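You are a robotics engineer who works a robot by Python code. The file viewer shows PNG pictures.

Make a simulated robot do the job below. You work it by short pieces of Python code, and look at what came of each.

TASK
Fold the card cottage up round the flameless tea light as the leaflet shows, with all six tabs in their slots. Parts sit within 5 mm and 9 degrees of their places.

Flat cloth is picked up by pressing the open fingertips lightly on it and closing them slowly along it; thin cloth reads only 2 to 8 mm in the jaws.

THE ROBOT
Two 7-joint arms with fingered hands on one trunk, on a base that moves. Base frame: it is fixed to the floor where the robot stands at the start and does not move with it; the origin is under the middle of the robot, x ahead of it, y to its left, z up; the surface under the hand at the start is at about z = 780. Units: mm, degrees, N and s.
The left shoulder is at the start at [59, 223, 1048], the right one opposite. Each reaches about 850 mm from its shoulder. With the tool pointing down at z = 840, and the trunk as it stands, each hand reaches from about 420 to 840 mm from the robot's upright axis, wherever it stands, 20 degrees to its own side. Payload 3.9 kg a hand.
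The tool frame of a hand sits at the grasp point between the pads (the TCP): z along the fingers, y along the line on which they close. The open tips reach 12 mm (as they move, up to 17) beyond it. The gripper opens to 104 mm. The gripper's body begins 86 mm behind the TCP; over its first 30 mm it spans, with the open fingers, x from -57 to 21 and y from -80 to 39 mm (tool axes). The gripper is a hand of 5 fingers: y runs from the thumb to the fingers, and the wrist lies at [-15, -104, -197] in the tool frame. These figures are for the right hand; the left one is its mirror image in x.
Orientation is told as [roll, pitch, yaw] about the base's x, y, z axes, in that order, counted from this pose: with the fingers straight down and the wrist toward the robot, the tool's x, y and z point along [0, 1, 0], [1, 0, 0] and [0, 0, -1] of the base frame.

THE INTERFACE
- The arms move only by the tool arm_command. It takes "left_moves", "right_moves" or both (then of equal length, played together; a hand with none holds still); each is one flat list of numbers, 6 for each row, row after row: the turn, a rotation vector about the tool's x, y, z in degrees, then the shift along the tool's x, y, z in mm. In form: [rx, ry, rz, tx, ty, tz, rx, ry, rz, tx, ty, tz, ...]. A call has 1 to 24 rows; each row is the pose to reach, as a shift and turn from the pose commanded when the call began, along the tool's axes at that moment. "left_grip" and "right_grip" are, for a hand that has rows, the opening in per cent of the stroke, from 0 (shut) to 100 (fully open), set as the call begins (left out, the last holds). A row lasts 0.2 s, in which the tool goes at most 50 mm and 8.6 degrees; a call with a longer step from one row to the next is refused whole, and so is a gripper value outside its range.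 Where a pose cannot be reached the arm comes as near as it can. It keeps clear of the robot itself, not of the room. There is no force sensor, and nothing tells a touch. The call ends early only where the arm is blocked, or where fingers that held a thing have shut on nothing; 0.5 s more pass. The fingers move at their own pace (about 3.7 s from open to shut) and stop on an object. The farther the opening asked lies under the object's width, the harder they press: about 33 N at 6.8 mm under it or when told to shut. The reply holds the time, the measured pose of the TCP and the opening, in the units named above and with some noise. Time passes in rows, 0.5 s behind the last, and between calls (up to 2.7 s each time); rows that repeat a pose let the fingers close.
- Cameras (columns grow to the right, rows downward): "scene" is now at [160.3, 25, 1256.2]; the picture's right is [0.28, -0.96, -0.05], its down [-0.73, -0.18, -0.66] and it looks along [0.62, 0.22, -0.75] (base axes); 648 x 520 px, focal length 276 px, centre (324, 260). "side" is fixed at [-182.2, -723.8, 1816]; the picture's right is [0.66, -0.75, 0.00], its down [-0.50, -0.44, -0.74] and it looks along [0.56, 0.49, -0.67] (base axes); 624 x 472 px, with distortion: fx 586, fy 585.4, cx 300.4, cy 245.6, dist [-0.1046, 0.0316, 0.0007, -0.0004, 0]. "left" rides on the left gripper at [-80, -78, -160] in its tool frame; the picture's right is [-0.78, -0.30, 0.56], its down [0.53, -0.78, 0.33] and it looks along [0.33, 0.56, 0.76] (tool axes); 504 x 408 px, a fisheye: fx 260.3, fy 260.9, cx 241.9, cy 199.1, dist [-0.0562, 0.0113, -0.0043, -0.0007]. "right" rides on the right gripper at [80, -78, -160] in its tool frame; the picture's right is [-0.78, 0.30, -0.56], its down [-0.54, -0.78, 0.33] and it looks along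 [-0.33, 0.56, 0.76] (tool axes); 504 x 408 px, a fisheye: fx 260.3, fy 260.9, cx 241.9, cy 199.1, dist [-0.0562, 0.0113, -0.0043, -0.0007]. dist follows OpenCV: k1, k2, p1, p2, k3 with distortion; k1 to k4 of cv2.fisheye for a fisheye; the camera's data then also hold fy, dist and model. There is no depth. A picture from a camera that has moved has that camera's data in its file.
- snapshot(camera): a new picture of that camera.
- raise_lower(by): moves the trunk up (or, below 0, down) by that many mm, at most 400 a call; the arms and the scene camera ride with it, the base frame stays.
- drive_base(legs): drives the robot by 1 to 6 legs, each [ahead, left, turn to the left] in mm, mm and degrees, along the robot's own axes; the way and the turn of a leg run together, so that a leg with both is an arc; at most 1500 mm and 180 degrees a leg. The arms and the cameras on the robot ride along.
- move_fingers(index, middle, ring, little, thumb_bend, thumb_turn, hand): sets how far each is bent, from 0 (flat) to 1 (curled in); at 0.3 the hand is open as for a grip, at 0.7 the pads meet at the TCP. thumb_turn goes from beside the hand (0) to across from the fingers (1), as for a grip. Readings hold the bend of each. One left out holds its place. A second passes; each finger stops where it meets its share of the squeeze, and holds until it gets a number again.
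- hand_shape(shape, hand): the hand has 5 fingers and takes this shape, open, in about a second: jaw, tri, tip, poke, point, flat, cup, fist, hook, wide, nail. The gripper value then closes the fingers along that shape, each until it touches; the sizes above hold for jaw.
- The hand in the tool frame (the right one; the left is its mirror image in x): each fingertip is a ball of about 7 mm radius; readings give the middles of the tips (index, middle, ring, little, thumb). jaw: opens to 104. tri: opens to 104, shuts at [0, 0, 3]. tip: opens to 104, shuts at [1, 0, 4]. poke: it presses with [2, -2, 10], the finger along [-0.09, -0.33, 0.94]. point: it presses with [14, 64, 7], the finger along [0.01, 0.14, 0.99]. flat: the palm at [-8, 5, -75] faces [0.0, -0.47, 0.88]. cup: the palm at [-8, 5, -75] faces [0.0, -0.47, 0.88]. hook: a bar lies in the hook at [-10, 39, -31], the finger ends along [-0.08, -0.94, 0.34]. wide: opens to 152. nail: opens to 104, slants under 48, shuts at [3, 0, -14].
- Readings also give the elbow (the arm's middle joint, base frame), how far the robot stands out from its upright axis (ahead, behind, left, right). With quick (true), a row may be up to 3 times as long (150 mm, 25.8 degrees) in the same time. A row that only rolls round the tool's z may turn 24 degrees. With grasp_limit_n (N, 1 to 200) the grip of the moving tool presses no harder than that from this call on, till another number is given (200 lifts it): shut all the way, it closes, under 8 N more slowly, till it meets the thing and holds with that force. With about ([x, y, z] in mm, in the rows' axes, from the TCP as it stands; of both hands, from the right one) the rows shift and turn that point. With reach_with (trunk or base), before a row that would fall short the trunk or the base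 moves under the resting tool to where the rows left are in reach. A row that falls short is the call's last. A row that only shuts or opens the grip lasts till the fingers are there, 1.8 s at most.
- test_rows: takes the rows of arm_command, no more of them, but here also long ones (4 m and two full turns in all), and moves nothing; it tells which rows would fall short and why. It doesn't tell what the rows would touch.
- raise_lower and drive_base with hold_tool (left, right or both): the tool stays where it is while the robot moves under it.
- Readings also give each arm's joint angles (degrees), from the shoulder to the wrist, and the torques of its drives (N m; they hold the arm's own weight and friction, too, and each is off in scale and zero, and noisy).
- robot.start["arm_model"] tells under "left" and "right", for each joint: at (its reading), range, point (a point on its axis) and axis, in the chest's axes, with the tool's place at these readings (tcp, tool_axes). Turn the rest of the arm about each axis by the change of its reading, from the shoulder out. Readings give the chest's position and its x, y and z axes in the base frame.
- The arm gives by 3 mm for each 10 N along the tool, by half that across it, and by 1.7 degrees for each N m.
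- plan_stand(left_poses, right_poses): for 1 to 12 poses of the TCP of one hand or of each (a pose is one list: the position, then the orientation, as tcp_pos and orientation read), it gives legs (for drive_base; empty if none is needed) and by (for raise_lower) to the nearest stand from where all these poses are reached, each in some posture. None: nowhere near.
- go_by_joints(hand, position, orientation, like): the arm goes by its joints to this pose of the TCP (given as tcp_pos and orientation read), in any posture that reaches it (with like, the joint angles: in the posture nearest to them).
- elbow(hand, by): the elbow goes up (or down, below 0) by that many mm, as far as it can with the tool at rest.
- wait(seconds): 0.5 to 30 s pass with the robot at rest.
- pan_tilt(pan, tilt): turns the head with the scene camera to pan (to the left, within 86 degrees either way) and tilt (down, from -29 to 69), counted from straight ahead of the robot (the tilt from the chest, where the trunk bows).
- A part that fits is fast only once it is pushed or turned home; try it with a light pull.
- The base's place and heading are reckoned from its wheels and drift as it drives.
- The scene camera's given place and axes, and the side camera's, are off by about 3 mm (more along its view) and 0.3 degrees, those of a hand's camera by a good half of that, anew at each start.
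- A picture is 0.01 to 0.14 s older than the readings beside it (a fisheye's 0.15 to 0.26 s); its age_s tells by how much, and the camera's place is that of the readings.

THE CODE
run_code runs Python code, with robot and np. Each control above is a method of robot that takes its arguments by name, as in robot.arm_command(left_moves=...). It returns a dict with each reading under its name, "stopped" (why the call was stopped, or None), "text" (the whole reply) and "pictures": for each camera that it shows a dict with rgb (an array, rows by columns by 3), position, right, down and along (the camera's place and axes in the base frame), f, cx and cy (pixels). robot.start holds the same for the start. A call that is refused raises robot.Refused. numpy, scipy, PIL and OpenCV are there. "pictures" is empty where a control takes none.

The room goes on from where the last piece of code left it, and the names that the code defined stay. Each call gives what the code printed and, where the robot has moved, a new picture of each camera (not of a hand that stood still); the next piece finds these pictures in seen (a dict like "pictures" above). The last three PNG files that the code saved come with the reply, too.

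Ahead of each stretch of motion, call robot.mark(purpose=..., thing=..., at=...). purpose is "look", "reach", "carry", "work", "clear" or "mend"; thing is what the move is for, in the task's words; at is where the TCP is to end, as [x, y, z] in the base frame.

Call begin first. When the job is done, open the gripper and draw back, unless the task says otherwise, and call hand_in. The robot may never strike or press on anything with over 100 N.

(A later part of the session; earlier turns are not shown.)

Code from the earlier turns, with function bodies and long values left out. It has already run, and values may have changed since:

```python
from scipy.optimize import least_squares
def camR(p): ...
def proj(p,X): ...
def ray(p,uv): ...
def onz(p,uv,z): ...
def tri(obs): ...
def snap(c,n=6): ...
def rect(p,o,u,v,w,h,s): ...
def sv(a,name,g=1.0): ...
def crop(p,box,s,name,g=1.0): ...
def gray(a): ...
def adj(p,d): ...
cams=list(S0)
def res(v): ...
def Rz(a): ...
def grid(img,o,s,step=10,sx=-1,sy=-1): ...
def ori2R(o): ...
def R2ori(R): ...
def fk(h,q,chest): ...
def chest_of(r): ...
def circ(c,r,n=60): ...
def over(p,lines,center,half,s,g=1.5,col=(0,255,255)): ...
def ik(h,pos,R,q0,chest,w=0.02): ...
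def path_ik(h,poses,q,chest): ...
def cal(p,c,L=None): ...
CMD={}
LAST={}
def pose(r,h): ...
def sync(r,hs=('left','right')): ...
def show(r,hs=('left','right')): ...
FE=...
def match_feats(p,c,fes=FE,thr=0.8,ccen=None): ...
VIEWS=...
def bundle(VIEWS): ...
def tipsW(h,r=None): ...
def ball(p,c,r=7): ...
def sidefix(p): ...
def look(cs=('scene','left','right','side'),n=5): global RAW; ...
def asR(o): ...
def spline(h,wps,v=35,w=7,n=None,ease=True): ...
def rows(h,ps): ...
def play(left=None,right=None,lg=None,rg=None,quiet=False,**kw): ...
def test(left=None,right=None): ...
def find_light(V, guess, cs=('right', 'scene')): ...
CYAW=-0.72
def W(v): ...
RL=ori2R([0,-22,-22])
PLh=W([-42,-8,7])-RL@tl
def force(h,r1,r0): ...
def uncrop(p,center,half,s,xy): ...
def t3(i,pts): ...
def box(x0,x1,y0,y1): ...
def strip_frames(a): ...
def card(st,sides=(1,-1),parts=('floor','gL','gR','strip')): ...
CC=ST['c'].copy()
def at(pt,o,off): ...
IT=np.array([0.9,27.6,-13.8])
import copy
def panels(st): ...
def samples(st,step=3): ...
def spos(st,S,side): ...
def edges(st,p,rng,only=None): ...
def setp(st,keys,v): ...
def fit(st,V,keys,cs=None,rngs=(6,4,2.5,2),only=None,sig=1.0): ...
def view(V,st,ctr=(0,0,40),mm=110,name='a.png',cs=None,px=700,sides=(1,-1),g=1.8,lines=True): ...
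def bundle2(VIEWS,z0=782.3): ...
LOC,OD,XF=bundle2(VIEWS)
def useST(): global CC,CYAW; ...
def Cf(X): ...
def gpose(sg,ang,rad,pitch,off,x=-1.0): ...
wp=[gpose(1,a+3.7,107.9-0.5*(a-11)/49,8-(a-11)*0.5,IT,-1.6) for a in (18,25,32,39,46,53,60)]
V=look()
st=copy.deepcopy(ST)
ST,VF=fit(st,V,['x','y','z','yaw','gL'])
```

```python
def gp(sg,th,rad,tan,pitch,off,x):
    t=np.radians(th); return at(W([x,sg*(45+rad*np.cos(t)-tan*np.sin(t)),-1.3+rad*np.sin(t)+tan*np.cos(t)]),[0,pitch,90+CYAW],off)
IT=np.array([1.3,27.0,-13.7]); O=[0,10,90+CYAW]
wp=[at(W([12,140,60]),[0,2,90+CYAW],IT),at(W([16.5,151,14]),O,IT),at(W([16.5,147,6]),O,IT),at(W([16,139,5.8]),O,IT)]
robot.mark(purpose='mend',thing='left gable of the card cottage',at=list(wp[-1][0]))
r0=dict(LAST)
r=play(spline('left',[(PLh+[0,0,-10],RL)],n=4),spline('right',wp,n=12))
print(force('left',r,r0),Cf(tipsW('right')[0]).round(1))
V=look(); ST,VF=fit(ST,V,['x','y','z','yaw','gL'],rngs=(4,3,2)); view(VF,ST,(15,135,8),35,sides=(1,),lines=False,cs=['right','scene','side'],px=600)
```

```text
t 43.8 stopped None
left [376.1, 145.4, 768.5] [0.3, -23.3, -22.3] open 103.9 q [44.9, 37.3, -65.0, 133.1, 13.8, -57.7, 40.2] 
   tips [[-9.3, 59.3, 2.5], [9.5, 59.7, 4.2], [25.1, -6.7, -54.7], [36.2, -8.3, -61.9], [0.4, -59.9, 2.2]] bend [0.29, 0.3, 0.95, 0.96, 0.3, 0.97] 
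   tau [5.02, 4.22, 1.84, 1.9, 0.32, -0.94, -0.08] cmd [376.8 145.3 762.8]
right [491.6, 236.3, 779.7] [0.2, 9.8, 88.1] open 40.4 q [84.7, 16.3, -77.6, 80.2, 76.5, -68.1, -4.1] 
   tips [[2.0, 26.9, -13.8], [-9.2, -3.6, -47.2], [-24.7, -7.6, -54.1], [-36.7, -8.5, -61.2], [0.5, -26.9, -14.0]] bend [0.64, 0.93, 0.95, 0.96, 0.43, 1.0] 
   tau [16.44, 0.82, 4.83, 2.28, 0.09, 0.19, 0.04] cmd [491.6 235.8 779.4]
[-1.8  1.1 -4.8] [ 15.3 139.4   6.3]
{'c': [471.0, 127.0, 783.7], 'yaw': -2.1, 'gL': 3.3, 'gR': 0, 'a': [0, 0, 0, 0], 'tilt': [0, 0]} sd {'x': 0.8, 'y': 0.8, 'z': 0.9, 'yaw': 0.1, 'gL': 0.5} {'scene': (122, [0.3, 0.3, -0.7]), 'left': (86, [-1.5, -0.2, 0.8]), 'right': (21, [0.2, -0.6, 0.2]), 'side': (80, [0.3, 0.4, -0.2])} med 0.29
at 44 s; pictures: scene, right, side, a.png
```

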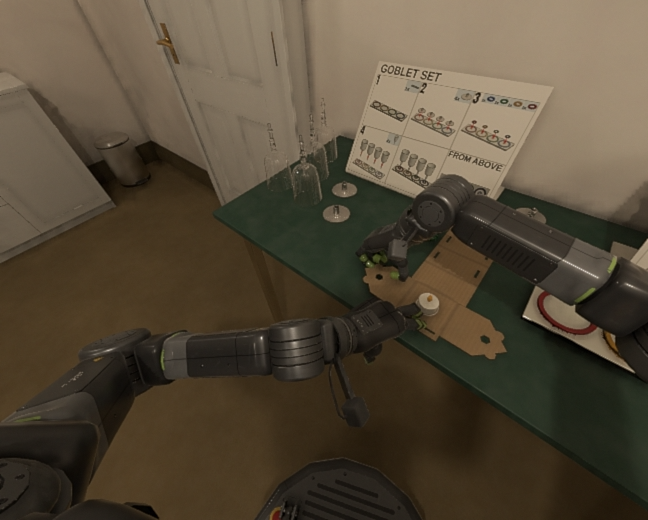

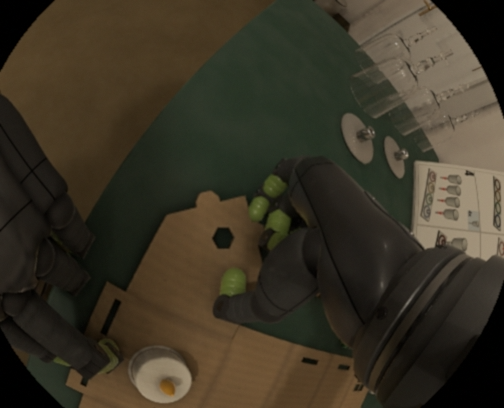

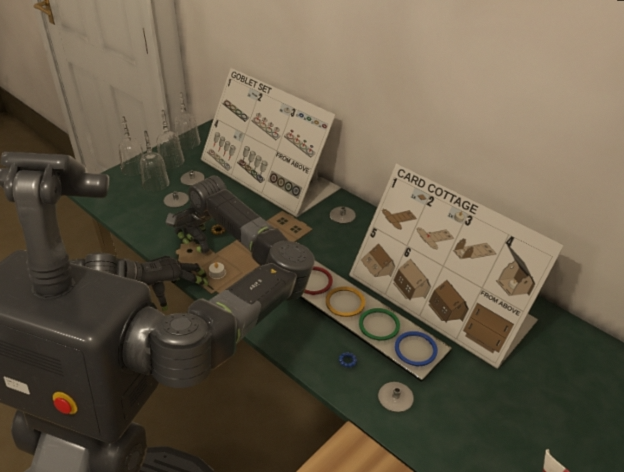

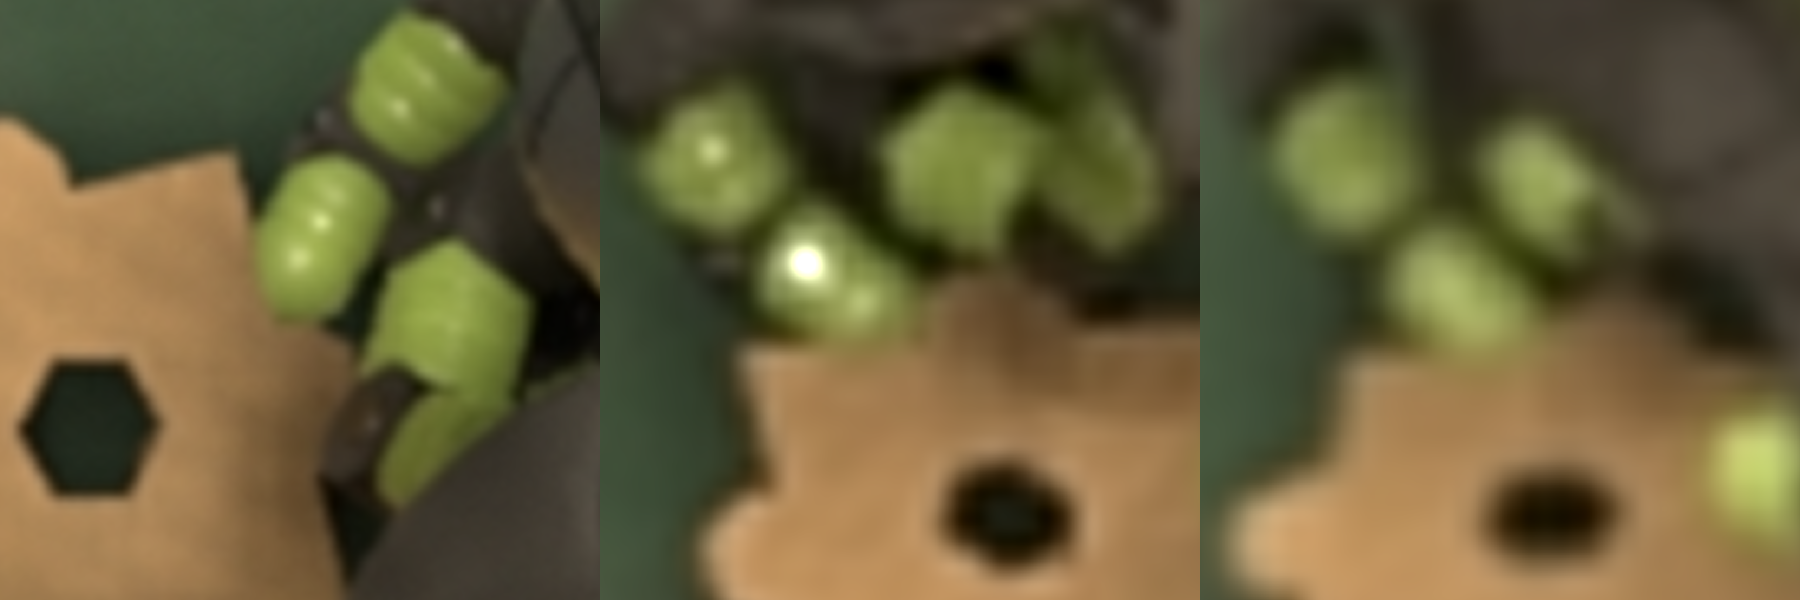

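```python
useST()
def rollpose(th):
    b=np.radians(min(90,1.5*(th-3.7))); return gp(1,th,84.7+7.8*np.cos(b),1-8.5*np.sin(b),np.interp(th,[4,25,60,100],[10,20,15,5]),IT,16)
wp=[rollpose(a) for a in (4,8,13,18,24,30)]
robot.mark(purpose='work',thing='left gable of the card cottage',at=list(wp[-1][0]))
r=play(right=spline('right',wp,n=10))
print(Cf(tipsW('right')[0]).round(1))
V=look(); st=copy.deepcopy(ST); st['gL']=30
ST,VF=fit(st,V,['x','y','z','yaw','gL']); view(VF,ST,(15,122,45),45,sides=(1,),lines=False,cs=['right','scene','side'],px=600)
```

```text
t 46.2 stopped None
right [492.2, 223.1, 819.7] [0.0, 19.3, 87.8] open 40.5 q [91.0, 12.6, -77.9, 76.0, 80.3, -80.0, -3.4] 
   tips [[0.8, 26.9, -13.8], [-9.2, -3.6, -47.2], [-24.7, -7.6, -54.1], [-36.7, -8.5, -61.2], [0.5, -26.9, -14.0]] bend [0.64, 0.93, 0.95, 0.96, 0.43, 1.0] 
   tau [16.08, 1.34, 3.68, 2.05, 0.16, -0.66, 0.14] cmd [491.9 222.  818.6]
[ 16.8 126.8  41.4]
{'c': [471.3, 124.6, 782.9], 'yaw': -3.1, 'gL': 27.6, 'gR': 0, 'a': [0, 0, 0, 0], 'tilt': [0, 0]} sd {'x': 0.8, 'y': 0.7, 'z': 0.8, 'yaw': 0.1, 'gL': 0.6} {'scene': (137, [0.4, 0.2, -0.6]), 'left': (88, [-2.1, -0.2, 0.7]), 'right': (65, [0.2, -0.1, 0.2]), 'side': (77, [0.4, 0.2, -0.2])} med 0.17
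at 46 s; pictures: scene, right, side, a.png
```

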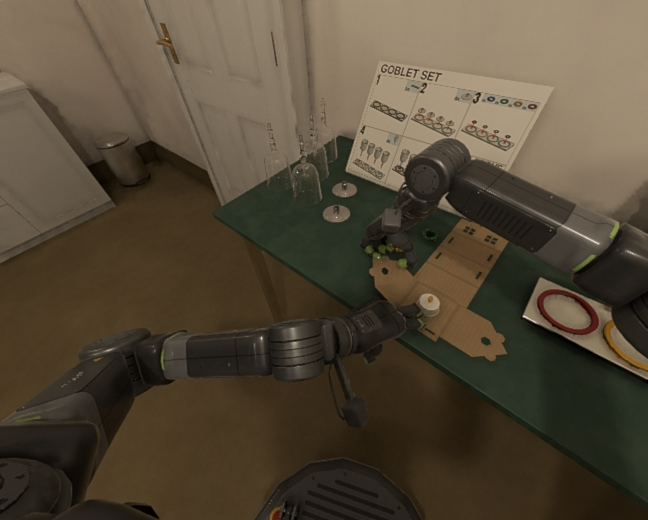

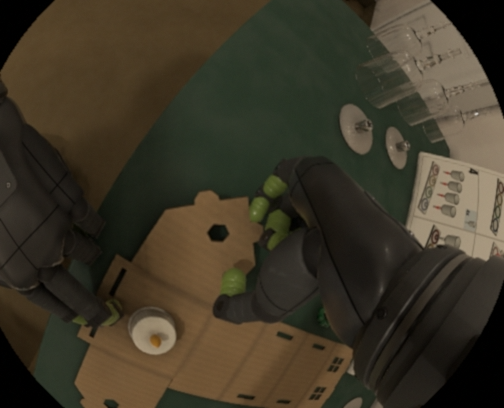

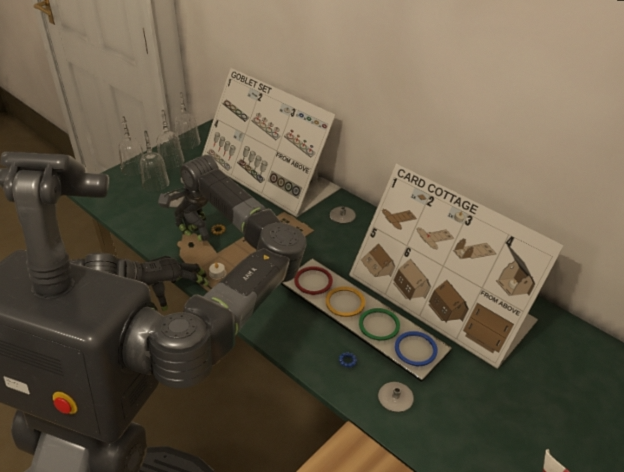

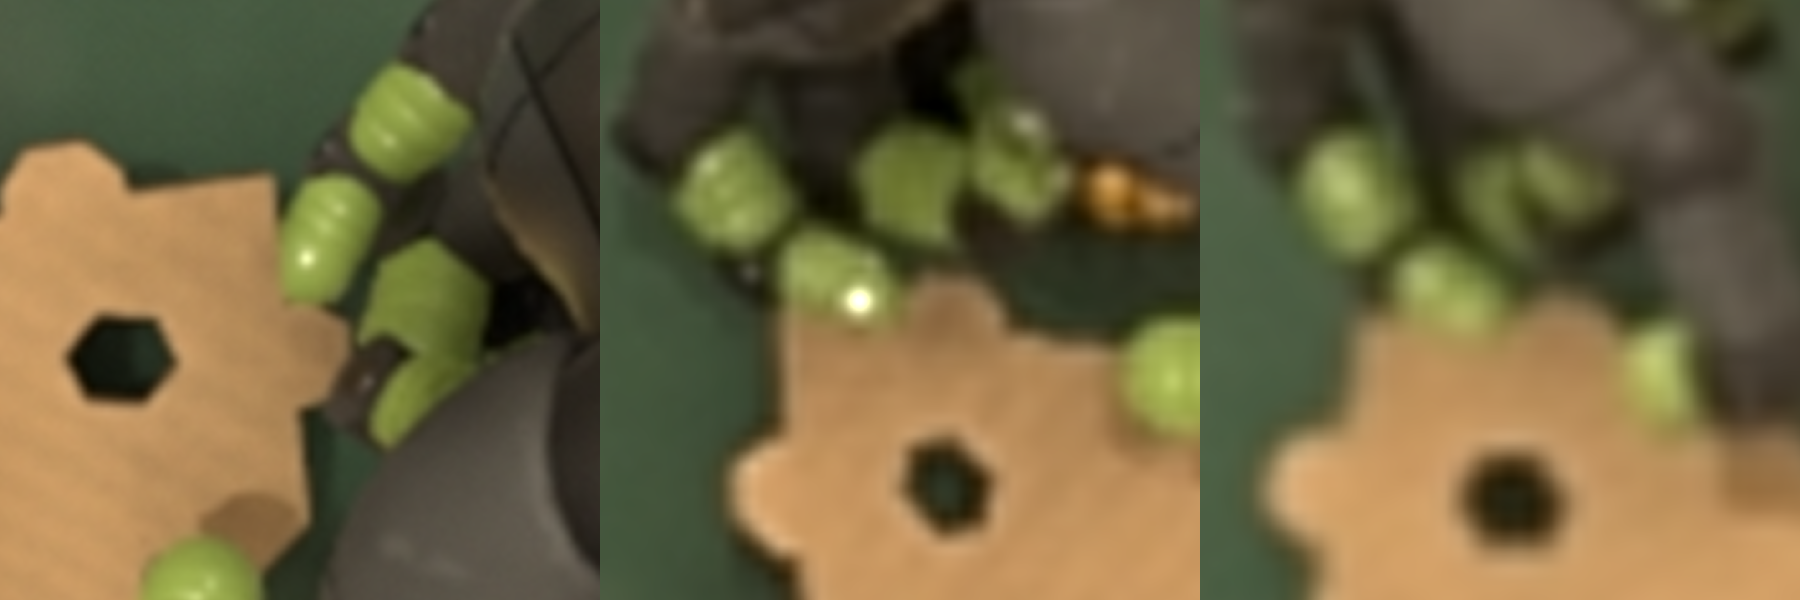

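```python
useST()
def rollpose(th):
    b=np.radians(min(90,1.3*(th-27.6))); return gp(1,th,85.2+8*np.cos(b)-np.interp(th,[65,100],[0,4]),-1.3-7*np.sin(b),np.interp(th,[28,60,100],[20,22,14]),IT,np.interp(th,[60,100],[14.7,17]))
wp=[rollpose(a) for a in (33,40,48,56,64,72,80,88,96,103)]
robot.mark(purpose='work',thing='left gable of the card cottage',at=list(wp[-1][0]))
r=play(right=spline('right',wp,n=18))
print(Cf(tipsW('right')[0]).round(1))
V=look(); st=copy.deepcopy(ST); st['gL']=103
ST,VF=fit(st,V,['x','y','z','yaw','gL']); view(VF,ST,(0,25,50),90,sides=(1,))
```

```text
t 50.3 stopped None
right [490.9, 128.8, 855.3] [0.1, 14.1, 87.1] open 41.2 q [90.1, 31.9, -72.7, 97.5, 83.8, -80.2, -0.7] 
   tips [[0.8, 26.9, -13.8], [-9.2, -3.6, -47.2], [-24.7, -7.6, -54.1], [-36.7, -8.5, -61.2], [0.5, -26.9, -14.0]] bend [0.64, 0.93, 0.95, 0.96, 0.43, 1.0] 
   tau [15.6, 0.73, 5.29, 1.23, 0.02, 0.25, 0.06] cmd [489.9 128.9 855.3]
[18.4 34.7 79.7]
{'c': [470.5, 124.7, 782.1], 'yaw': -3.0, 'gL': 104.3, 'gR': 0, 'a': [0, 0, 0, 0], 'tilt': [0, 0]} sd {'x': 0.8, 'y': 1.0, 'z': 0.9, 'yaw': 0.1, 'gL': 0.2} {'scene': (124, [-0.2, -0.6, -0.2]), 'left': (95, [-0.5, -0.3, 0.3]), 'right': (103, [0.6, 2.6, 0.2]), 'side': (73, [0.1, -0.2, -0.3])} med 0.33
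at 50 s; pictures: scene, right, side, a.png
```

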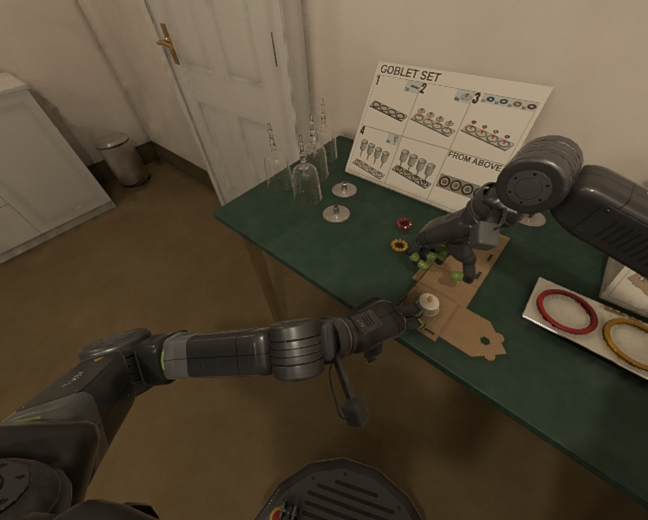

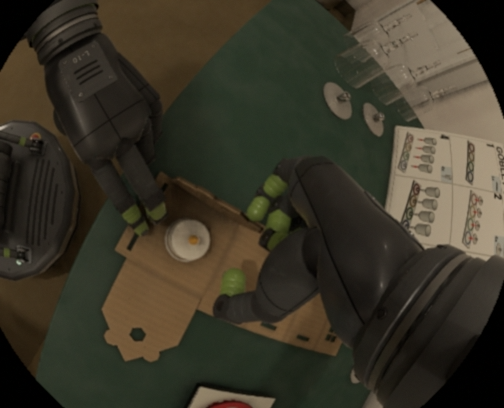

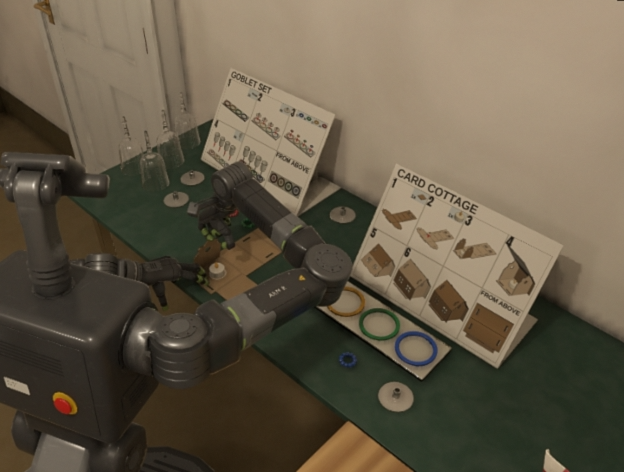

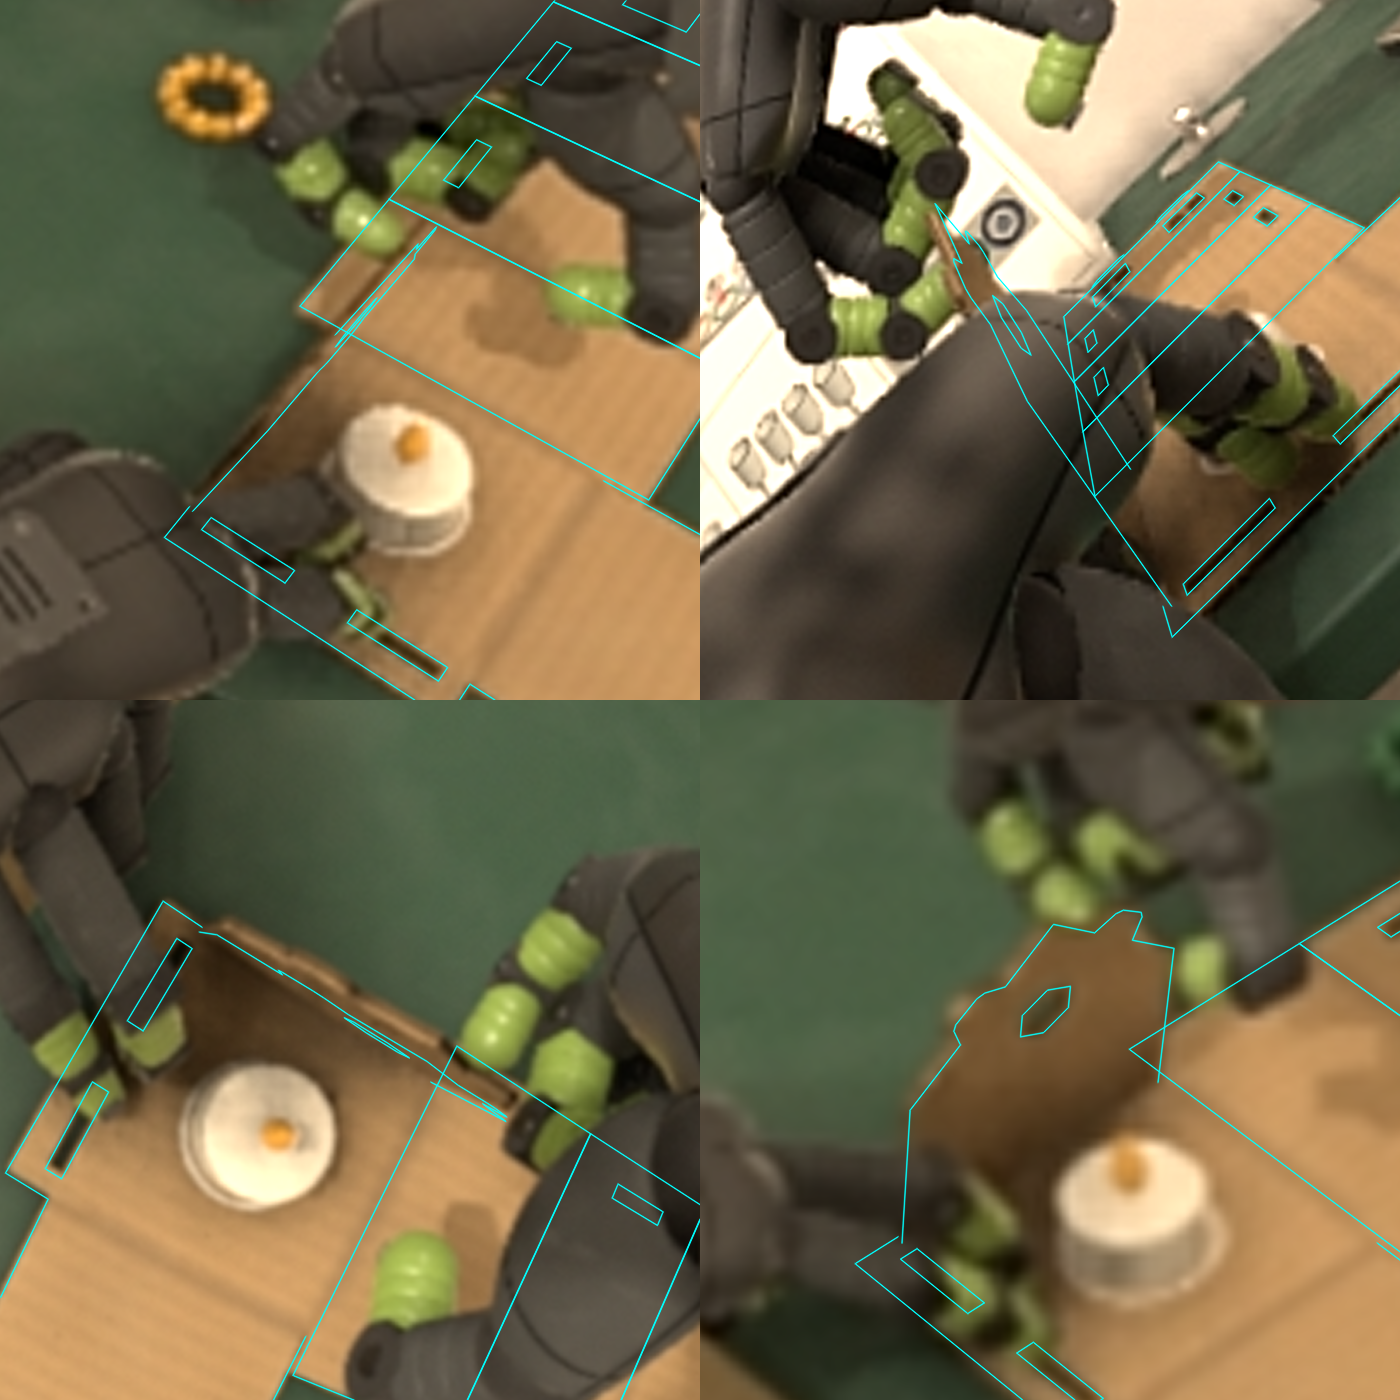

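```python
useST(); Vprev=V; STprev=copy.deepcopy(ST)
wp=[gp(1,a,81,-8.3,14,IT,17) for a in (91,79)]
robot.mark(purpose='work',thing='left gable of the card cottage',at=list(wp[-1][0]))
r=play(right=spline('right',wp,n=5))
V=look(); st=copy.deepcopy(ST); st['gL']=90
ST,VF=fit(st,V,['x','y','z','yaw'],only=['floor','gR','s0','s1','s2','s3'],rngs=(3,2)); view(VF,ST,(0,25,50),90,sides=(1,))
```

```text
t 51.7 stopped None
right [490.9, 163.2, 852.8] [0.2, 14.3, 87.0] open 40.1 q [90.5, 26.0, -73.4, 92.0, 82.3, -79.9, -0.5] 
   tips [[0.8, 26.9, -13.8], [-9.2, -3.6, -47.2], [-24.7, -7.6, -54.1], [-36.7, -8.5, -61.2], [0.5, -26.9, -14.0]] bend [0.65, 0.93, 0.95, 0.96, 0.43, 1.0] 
   tau [16.09, 0.4, 5.48, 1.32, -0.07, 0.5, 0.03] cmd [490.8 162.8 852.3]
{'c': [470.7, 125.4, 782.2], 'yaw': -3.2, 'gL': 90, 'gR': 0, 'a': [0, 0, 0, 0], 'tilt': [0, 0]} sd {'x': 0.8, 'y': 1.0, 'z': 0.8, 'yaw': 0.1} {'scene': (92, [0.0, 0.4, -0.6]), 'left': (74, [-0.7, 0.6, 0.3]), 'right': (71, [0.5, -2.5, 0.3]), 'side': (50, [0.1, 0.0, -0.1])} med 0.1
at 52 s; pictures: scene, right, side, a.png
```

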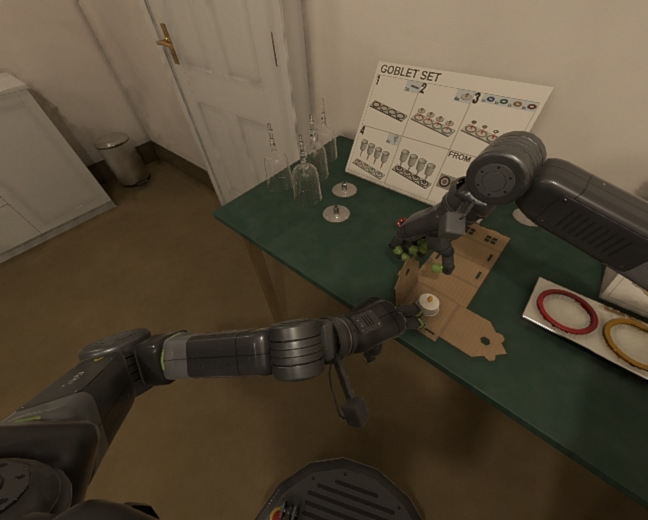

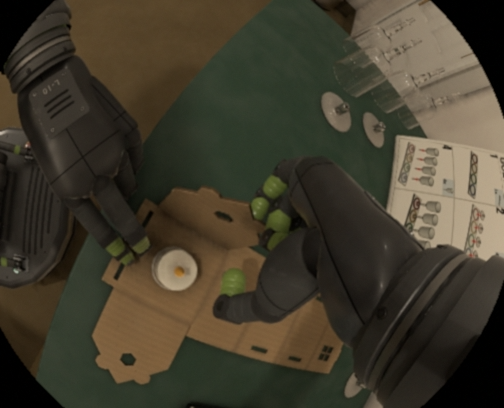

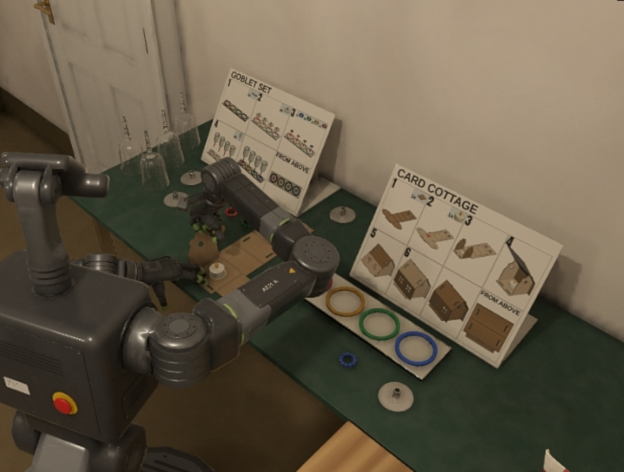

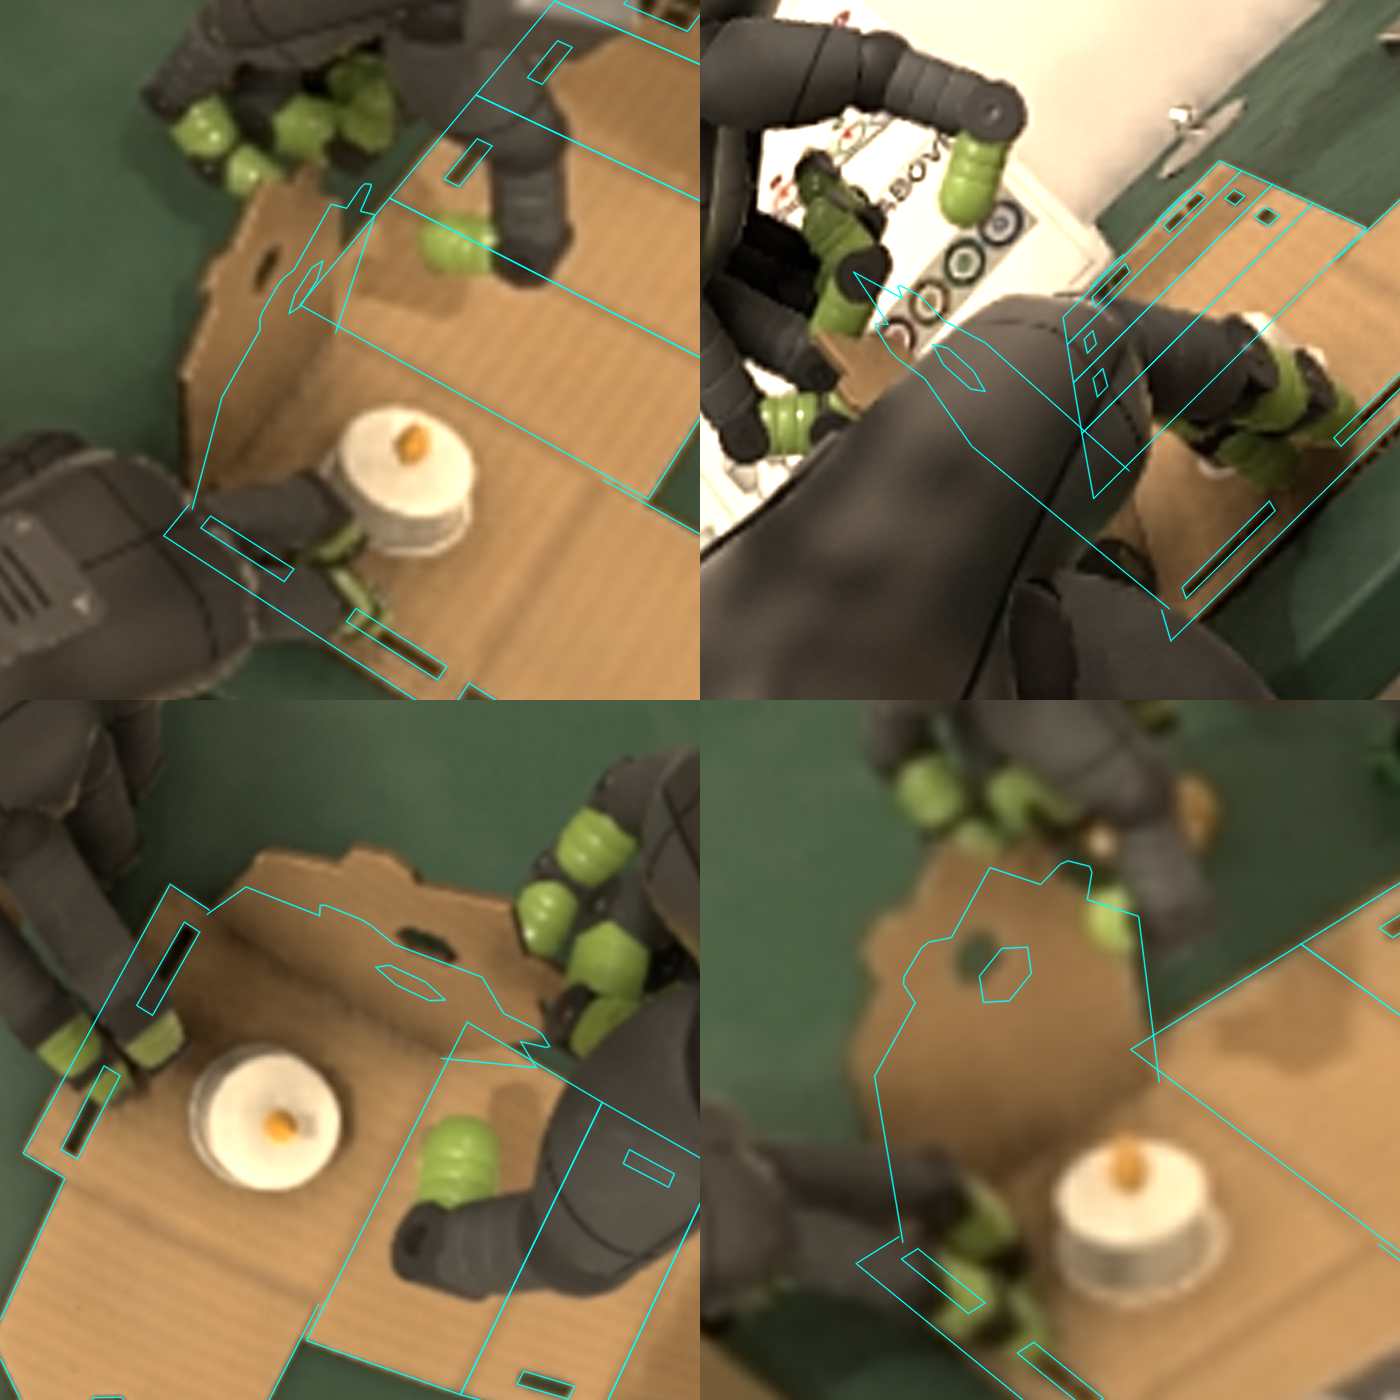

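```python
st=copy.deepcopy(ST); st['gL']=78
ST,VF=fit(st,V,['x','y','z','yaw','gL'],rngs=(4,3,2)); view(VF,ST,(12,60,80),35,sides=(1,-1),px=600)
def ing(sg,X,th):
    c=Cf(X); y=sg*c[1]-45; z=c[2]+1.3; t=np.radians(th); return np.round([c[0],y*np.cos(t)+z*np.sin(t),-y*np.sin(t)+z*np.cos(t)],1)
useST(); print(ing(1,tipsW('right')[0],ST['gL']))
```

```text
{'c': [469.7, 125.8, 782.3], 'yaw': -3.0, 'gL': 81.6, 'gR': 0, 'a': [0, 0, 0, 0], 'tilt': [0, 0]} sd {'x': 0.9, 'y': 0.9, 'z': 1.0, 'yaw': 0.1, 'gL': 0.3} {'scene': (124, [-0.2, 0.4, -0.9]), 'left': (82, [-0.7, 0.4, 0.1]), 'right': (106, [0.8, -1.3, 1.7]), 'side': (74, [0.1, 0.0, -0.4])} med 0.35
[ 18.4  80.9 -11.3]
at 52 s; pictures: a.png
```

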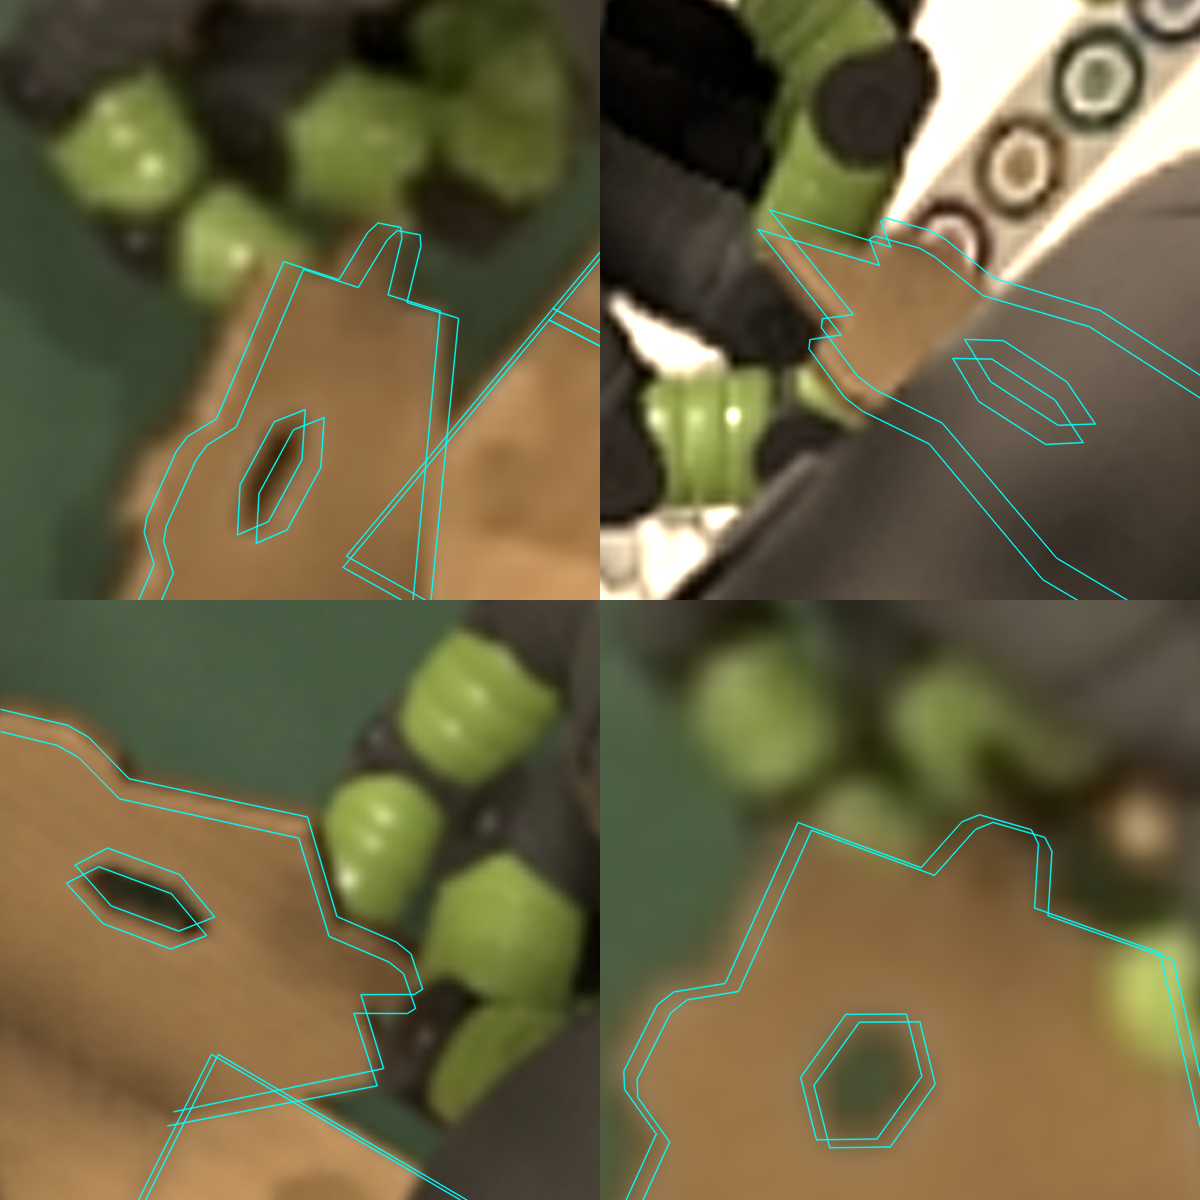

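```python
wp=[gp(1,a,82,-8.3,np.interp(a,[79,114],[14,6]),IT,16) for a in (91,103,114)]
robot.mark(purpose='work',thing='left gable of the card cottage',at=list(wp[-1][0]))
r=play(right=spline('right',wp,n=8))
V114=look(); tip114=tipsW('right')[0]
st=copy.deepcopy(ST); st['gL']=114; view(V114,st,(0,15,50),90,name='b.png')
wp=[gp(1,a,82,-8.3,np.interp(a,[60,114],[18,6]),IT,16) for a in (100,86,72,60)]
r=play(right=spline('right',wp,n=9))
V=look(); st=copy.deepcopy(ST); st['gL']=80
view(V,st,(0,35,50),90)
```

```text
t 53.5 stopped None
right [486.8, 114.7, 849.4] [-0.1, 6.2, 87.0] open 41.3 q [84.8, 38.8, -69.1, 104.6, 82.4, -72.9, -1.8] 
   tips [[0.8, 26.9, -13.8], [-9.2, -3.6, -47.2], [-24.7, -7.6, -54.1], [-36.7, -8.5, -61.2], [0.5, -26.9, -14.0]] bend [0.65, 0.93, 0.95, 0.96, 0.43, 1.0] 
   tau [14.33, 2.3, 5.2, 1.98, 0.02, 0.53, 0.08] cmd [486.5 115.8 848.6]
t 55.7 stopped None
right [490.9, 190.1, 843.5] [0.1, 17.7, 87.0] open 40.2 q [91.9, 19.6, -75.6, 85.2, 81.6, -81.6, -0.6] 
   tips [[0.8, 26.9, -13.8], [-8.2, -4.5, -46.9], [-24.7, -7.6, -54.1], [-36.7, -8.5, -61.2], [0.5, -26.9, -14.0]] bend [0.65, 0.93, 0.95, 0.96, 0.43, 1.0] 
   tau [15.47, 1.56, 4.53, 1.91, -0.07, 0.21, 0.13] cmd [490.3 188.1 843.3]
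at 56 s; pictures: scene, right, side, b.png, a.png
```

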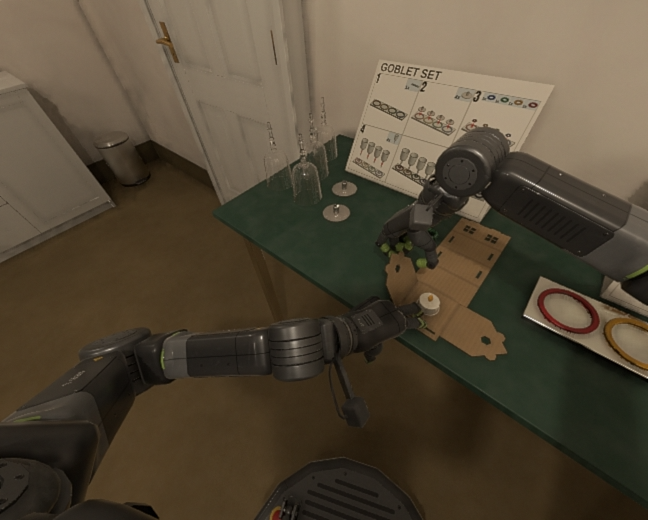

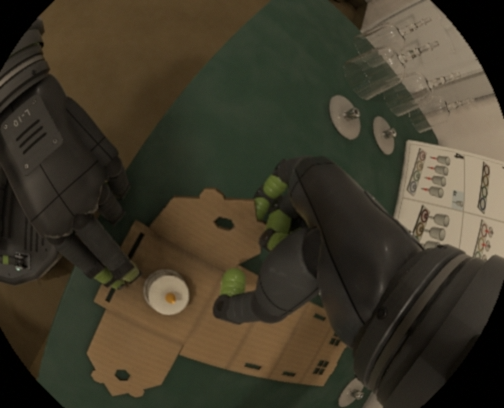

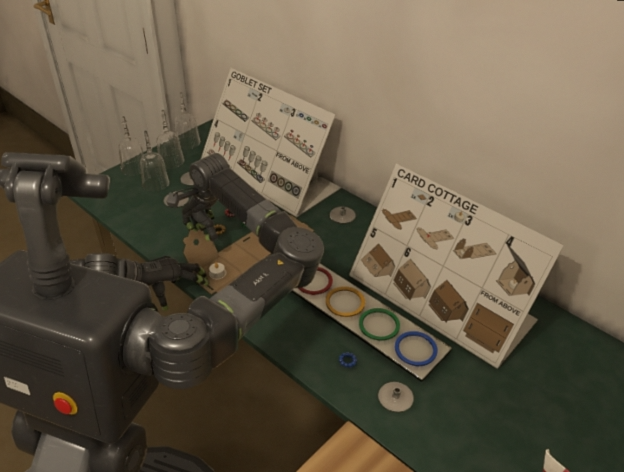

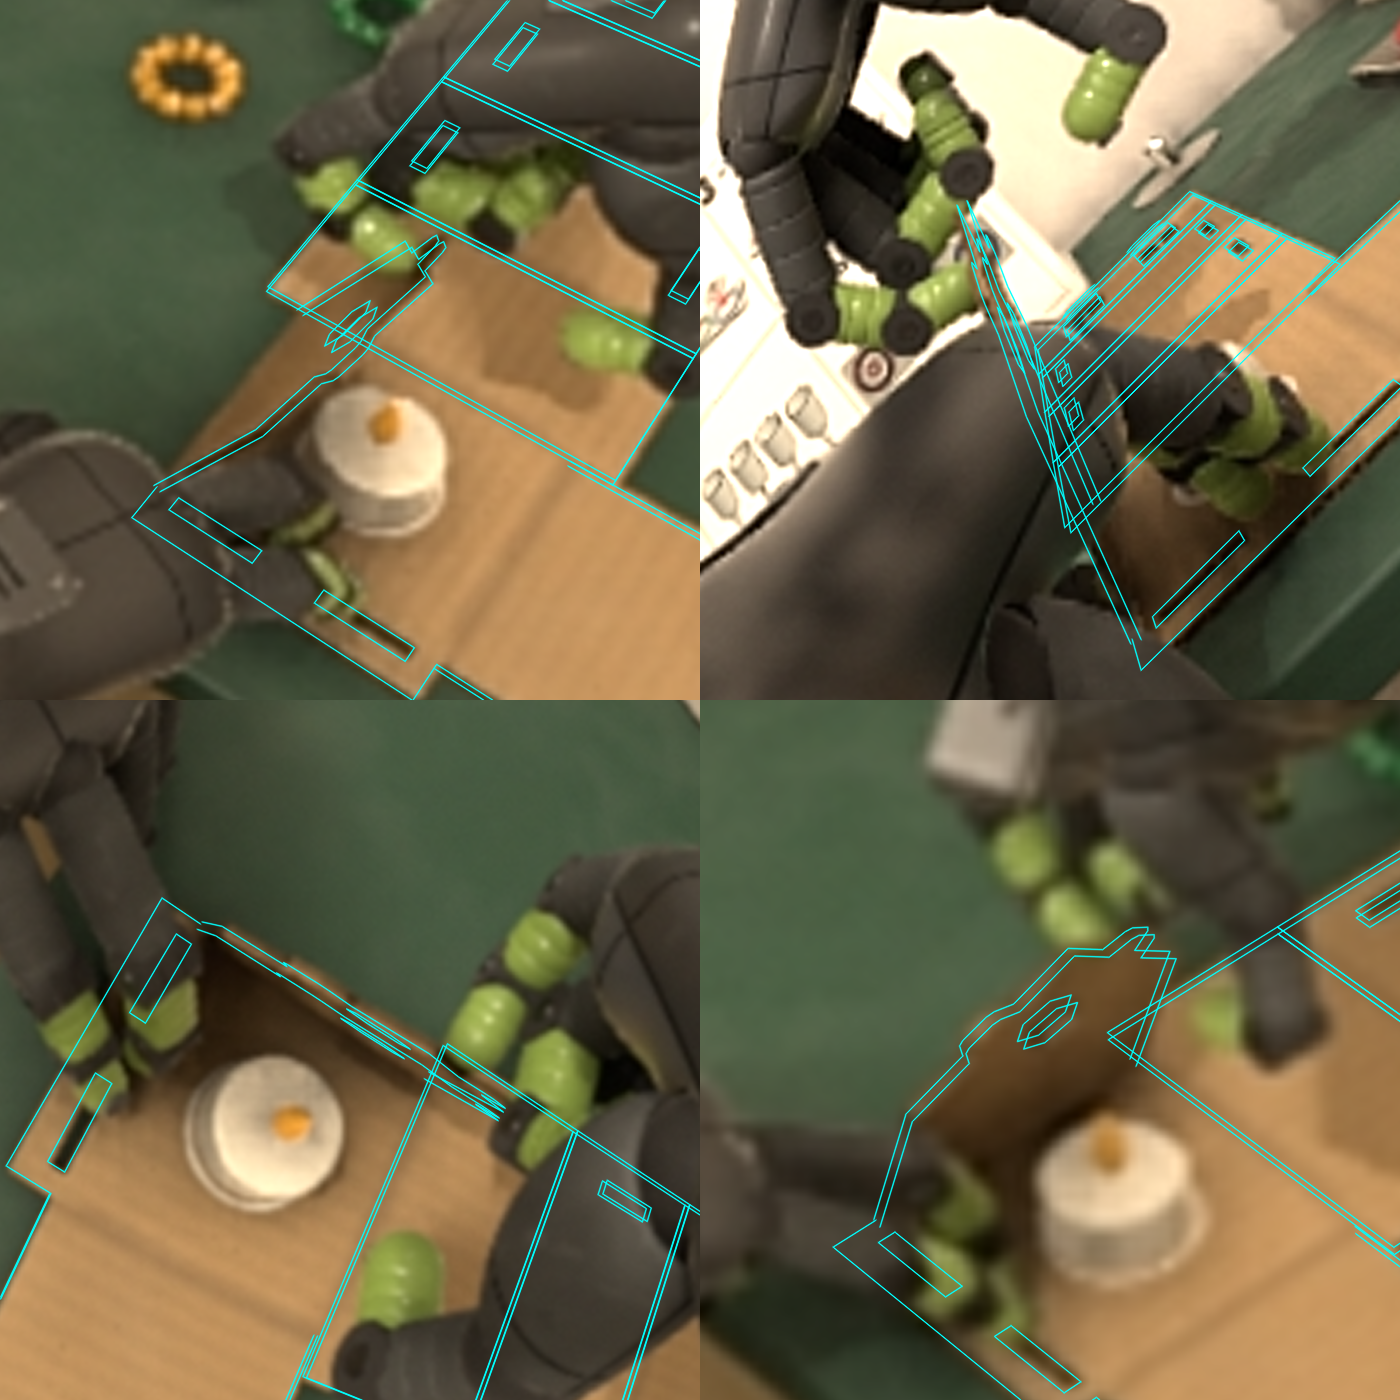

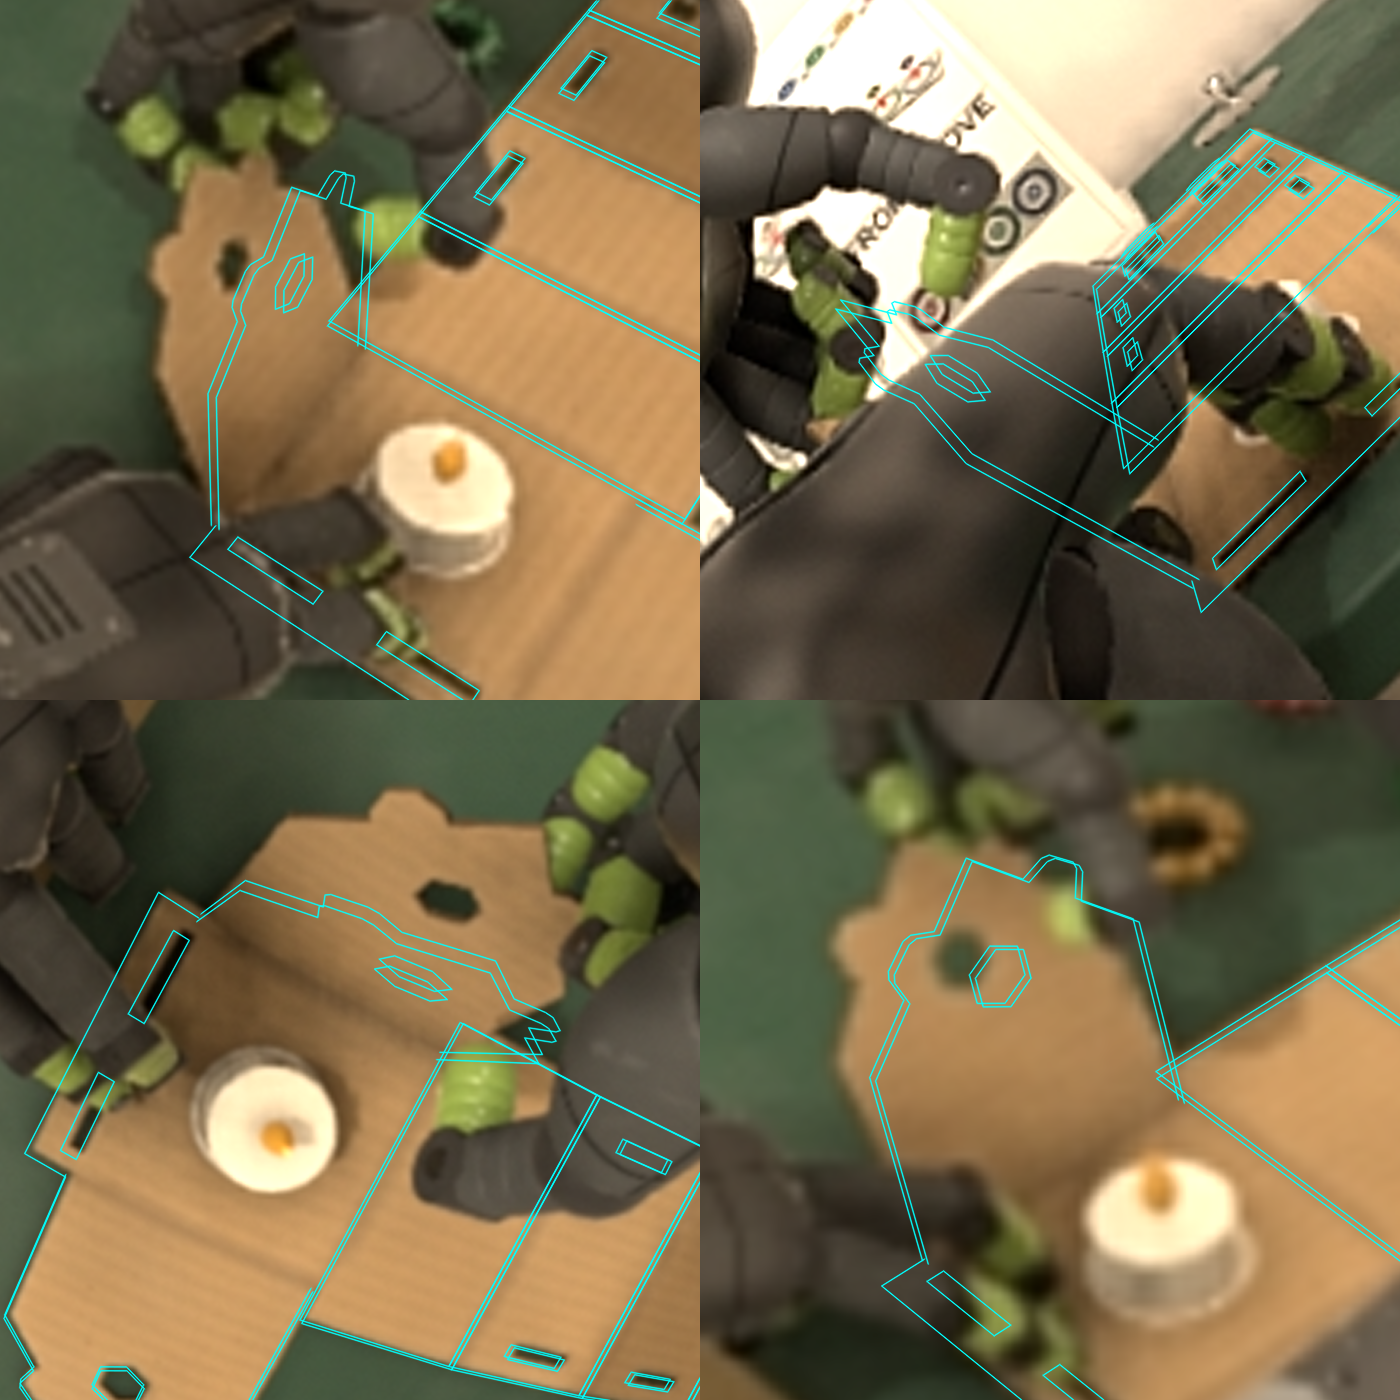

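```python
st=copy.deepcopy(ST); st['gL']=61
ST,VF=fit(st,V,['x','y','z','yaw','gL'],rngs=(4,3,2)); useST(); print('index in gable',ing(1,tipsW('right')[0],ST['gL']))
# middle finger joints from the 114-degree pictures
def vuv(p,st,ctr,mm,px,xy):
    X=st['c']+Rz(st['yaw'])@np.array(ctr,float); hh=int(np.abs(proj(p,ball(p,X,mm))-proj(p,X)).max()); return uncrop(p,X,hh,px/2/hh,xy)
s_={'c':np.array([469.7,125.8,782.3]),'yaw':-3.0}
p114,R114=np.array([486.8,114.7,849.4]),ori2R([-0.1,6.2,87.0])
def ontoolx(p,uv,x,P,R):
    o=R.T@(p['position']-P); d=R.T@ray(p,uv); return o+d*(x-o[0])/d[0]
J={}
for n,xy,x in [('i_tip',(262,285),1),('i_dip',(203,330),8),('i_pip',(110,320),12),('m_pip',(200,262),-4),('m_dip',(267,172),-3),('m_tip',(235,105),-9),('t_tip',(392,115),0),('t_ip',(415,30),7)]:
    J[n]=ontoolx(V114['left'],vuv(V114['left'],s_,(0,15,50),90,700,xy),x,p114,R114); print(n,J[n].round(1))
p,R=pose(LAST,'right')
for n in ['m_pip','m_dip']: print(n,ing(1,p+R@[-11,J[n][1],J[n][2]],ST['gL']))
view(VF,ST,(20,85,75),30,lines=False,px=600)
```

```text
{'c': [470.2, 125.5, 781.7], 'yaw': -3.1, 'gL': 61.5, 'gR': 0, 'a': [0, 0, 0, 0], 'tilt': [0, 0]} sd {'x': 0.8, 'y': 0.9, 'z': 1.0, 'yaw': 0.1, 'gL': 0.3} {'scene': (120, [1.1, 0.4, -0.9]), 'left': (78, [-0.9, 0.4, -0.1]), 'right': (110, [-0.1, -1.2, 1.7]), 'side': (67, [0.0, 0.1, -0.1])} med 0.12
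index in gable [ 16.4  83.3 -12.2]
i_tip [  1.   29.7 -13.3]
i_dip [  8.   46.6 -19.4]
i_pip [ 12.   57.7 -41.3]
m_pip [ -4.   35.3 -30.4]
m_dip [ -3.    6.3 -30.5]
m_tip [ -9.   -1.9 -49. ]
t_tip [  0.  -24.6 -14.4]
t_ip [  7.  -44.2 -24.9]
m_pip [ 28.2 101.1 -17.4]
m_dip [28.2 95.8 11.1]
at 56 s; pictures: a.png
```

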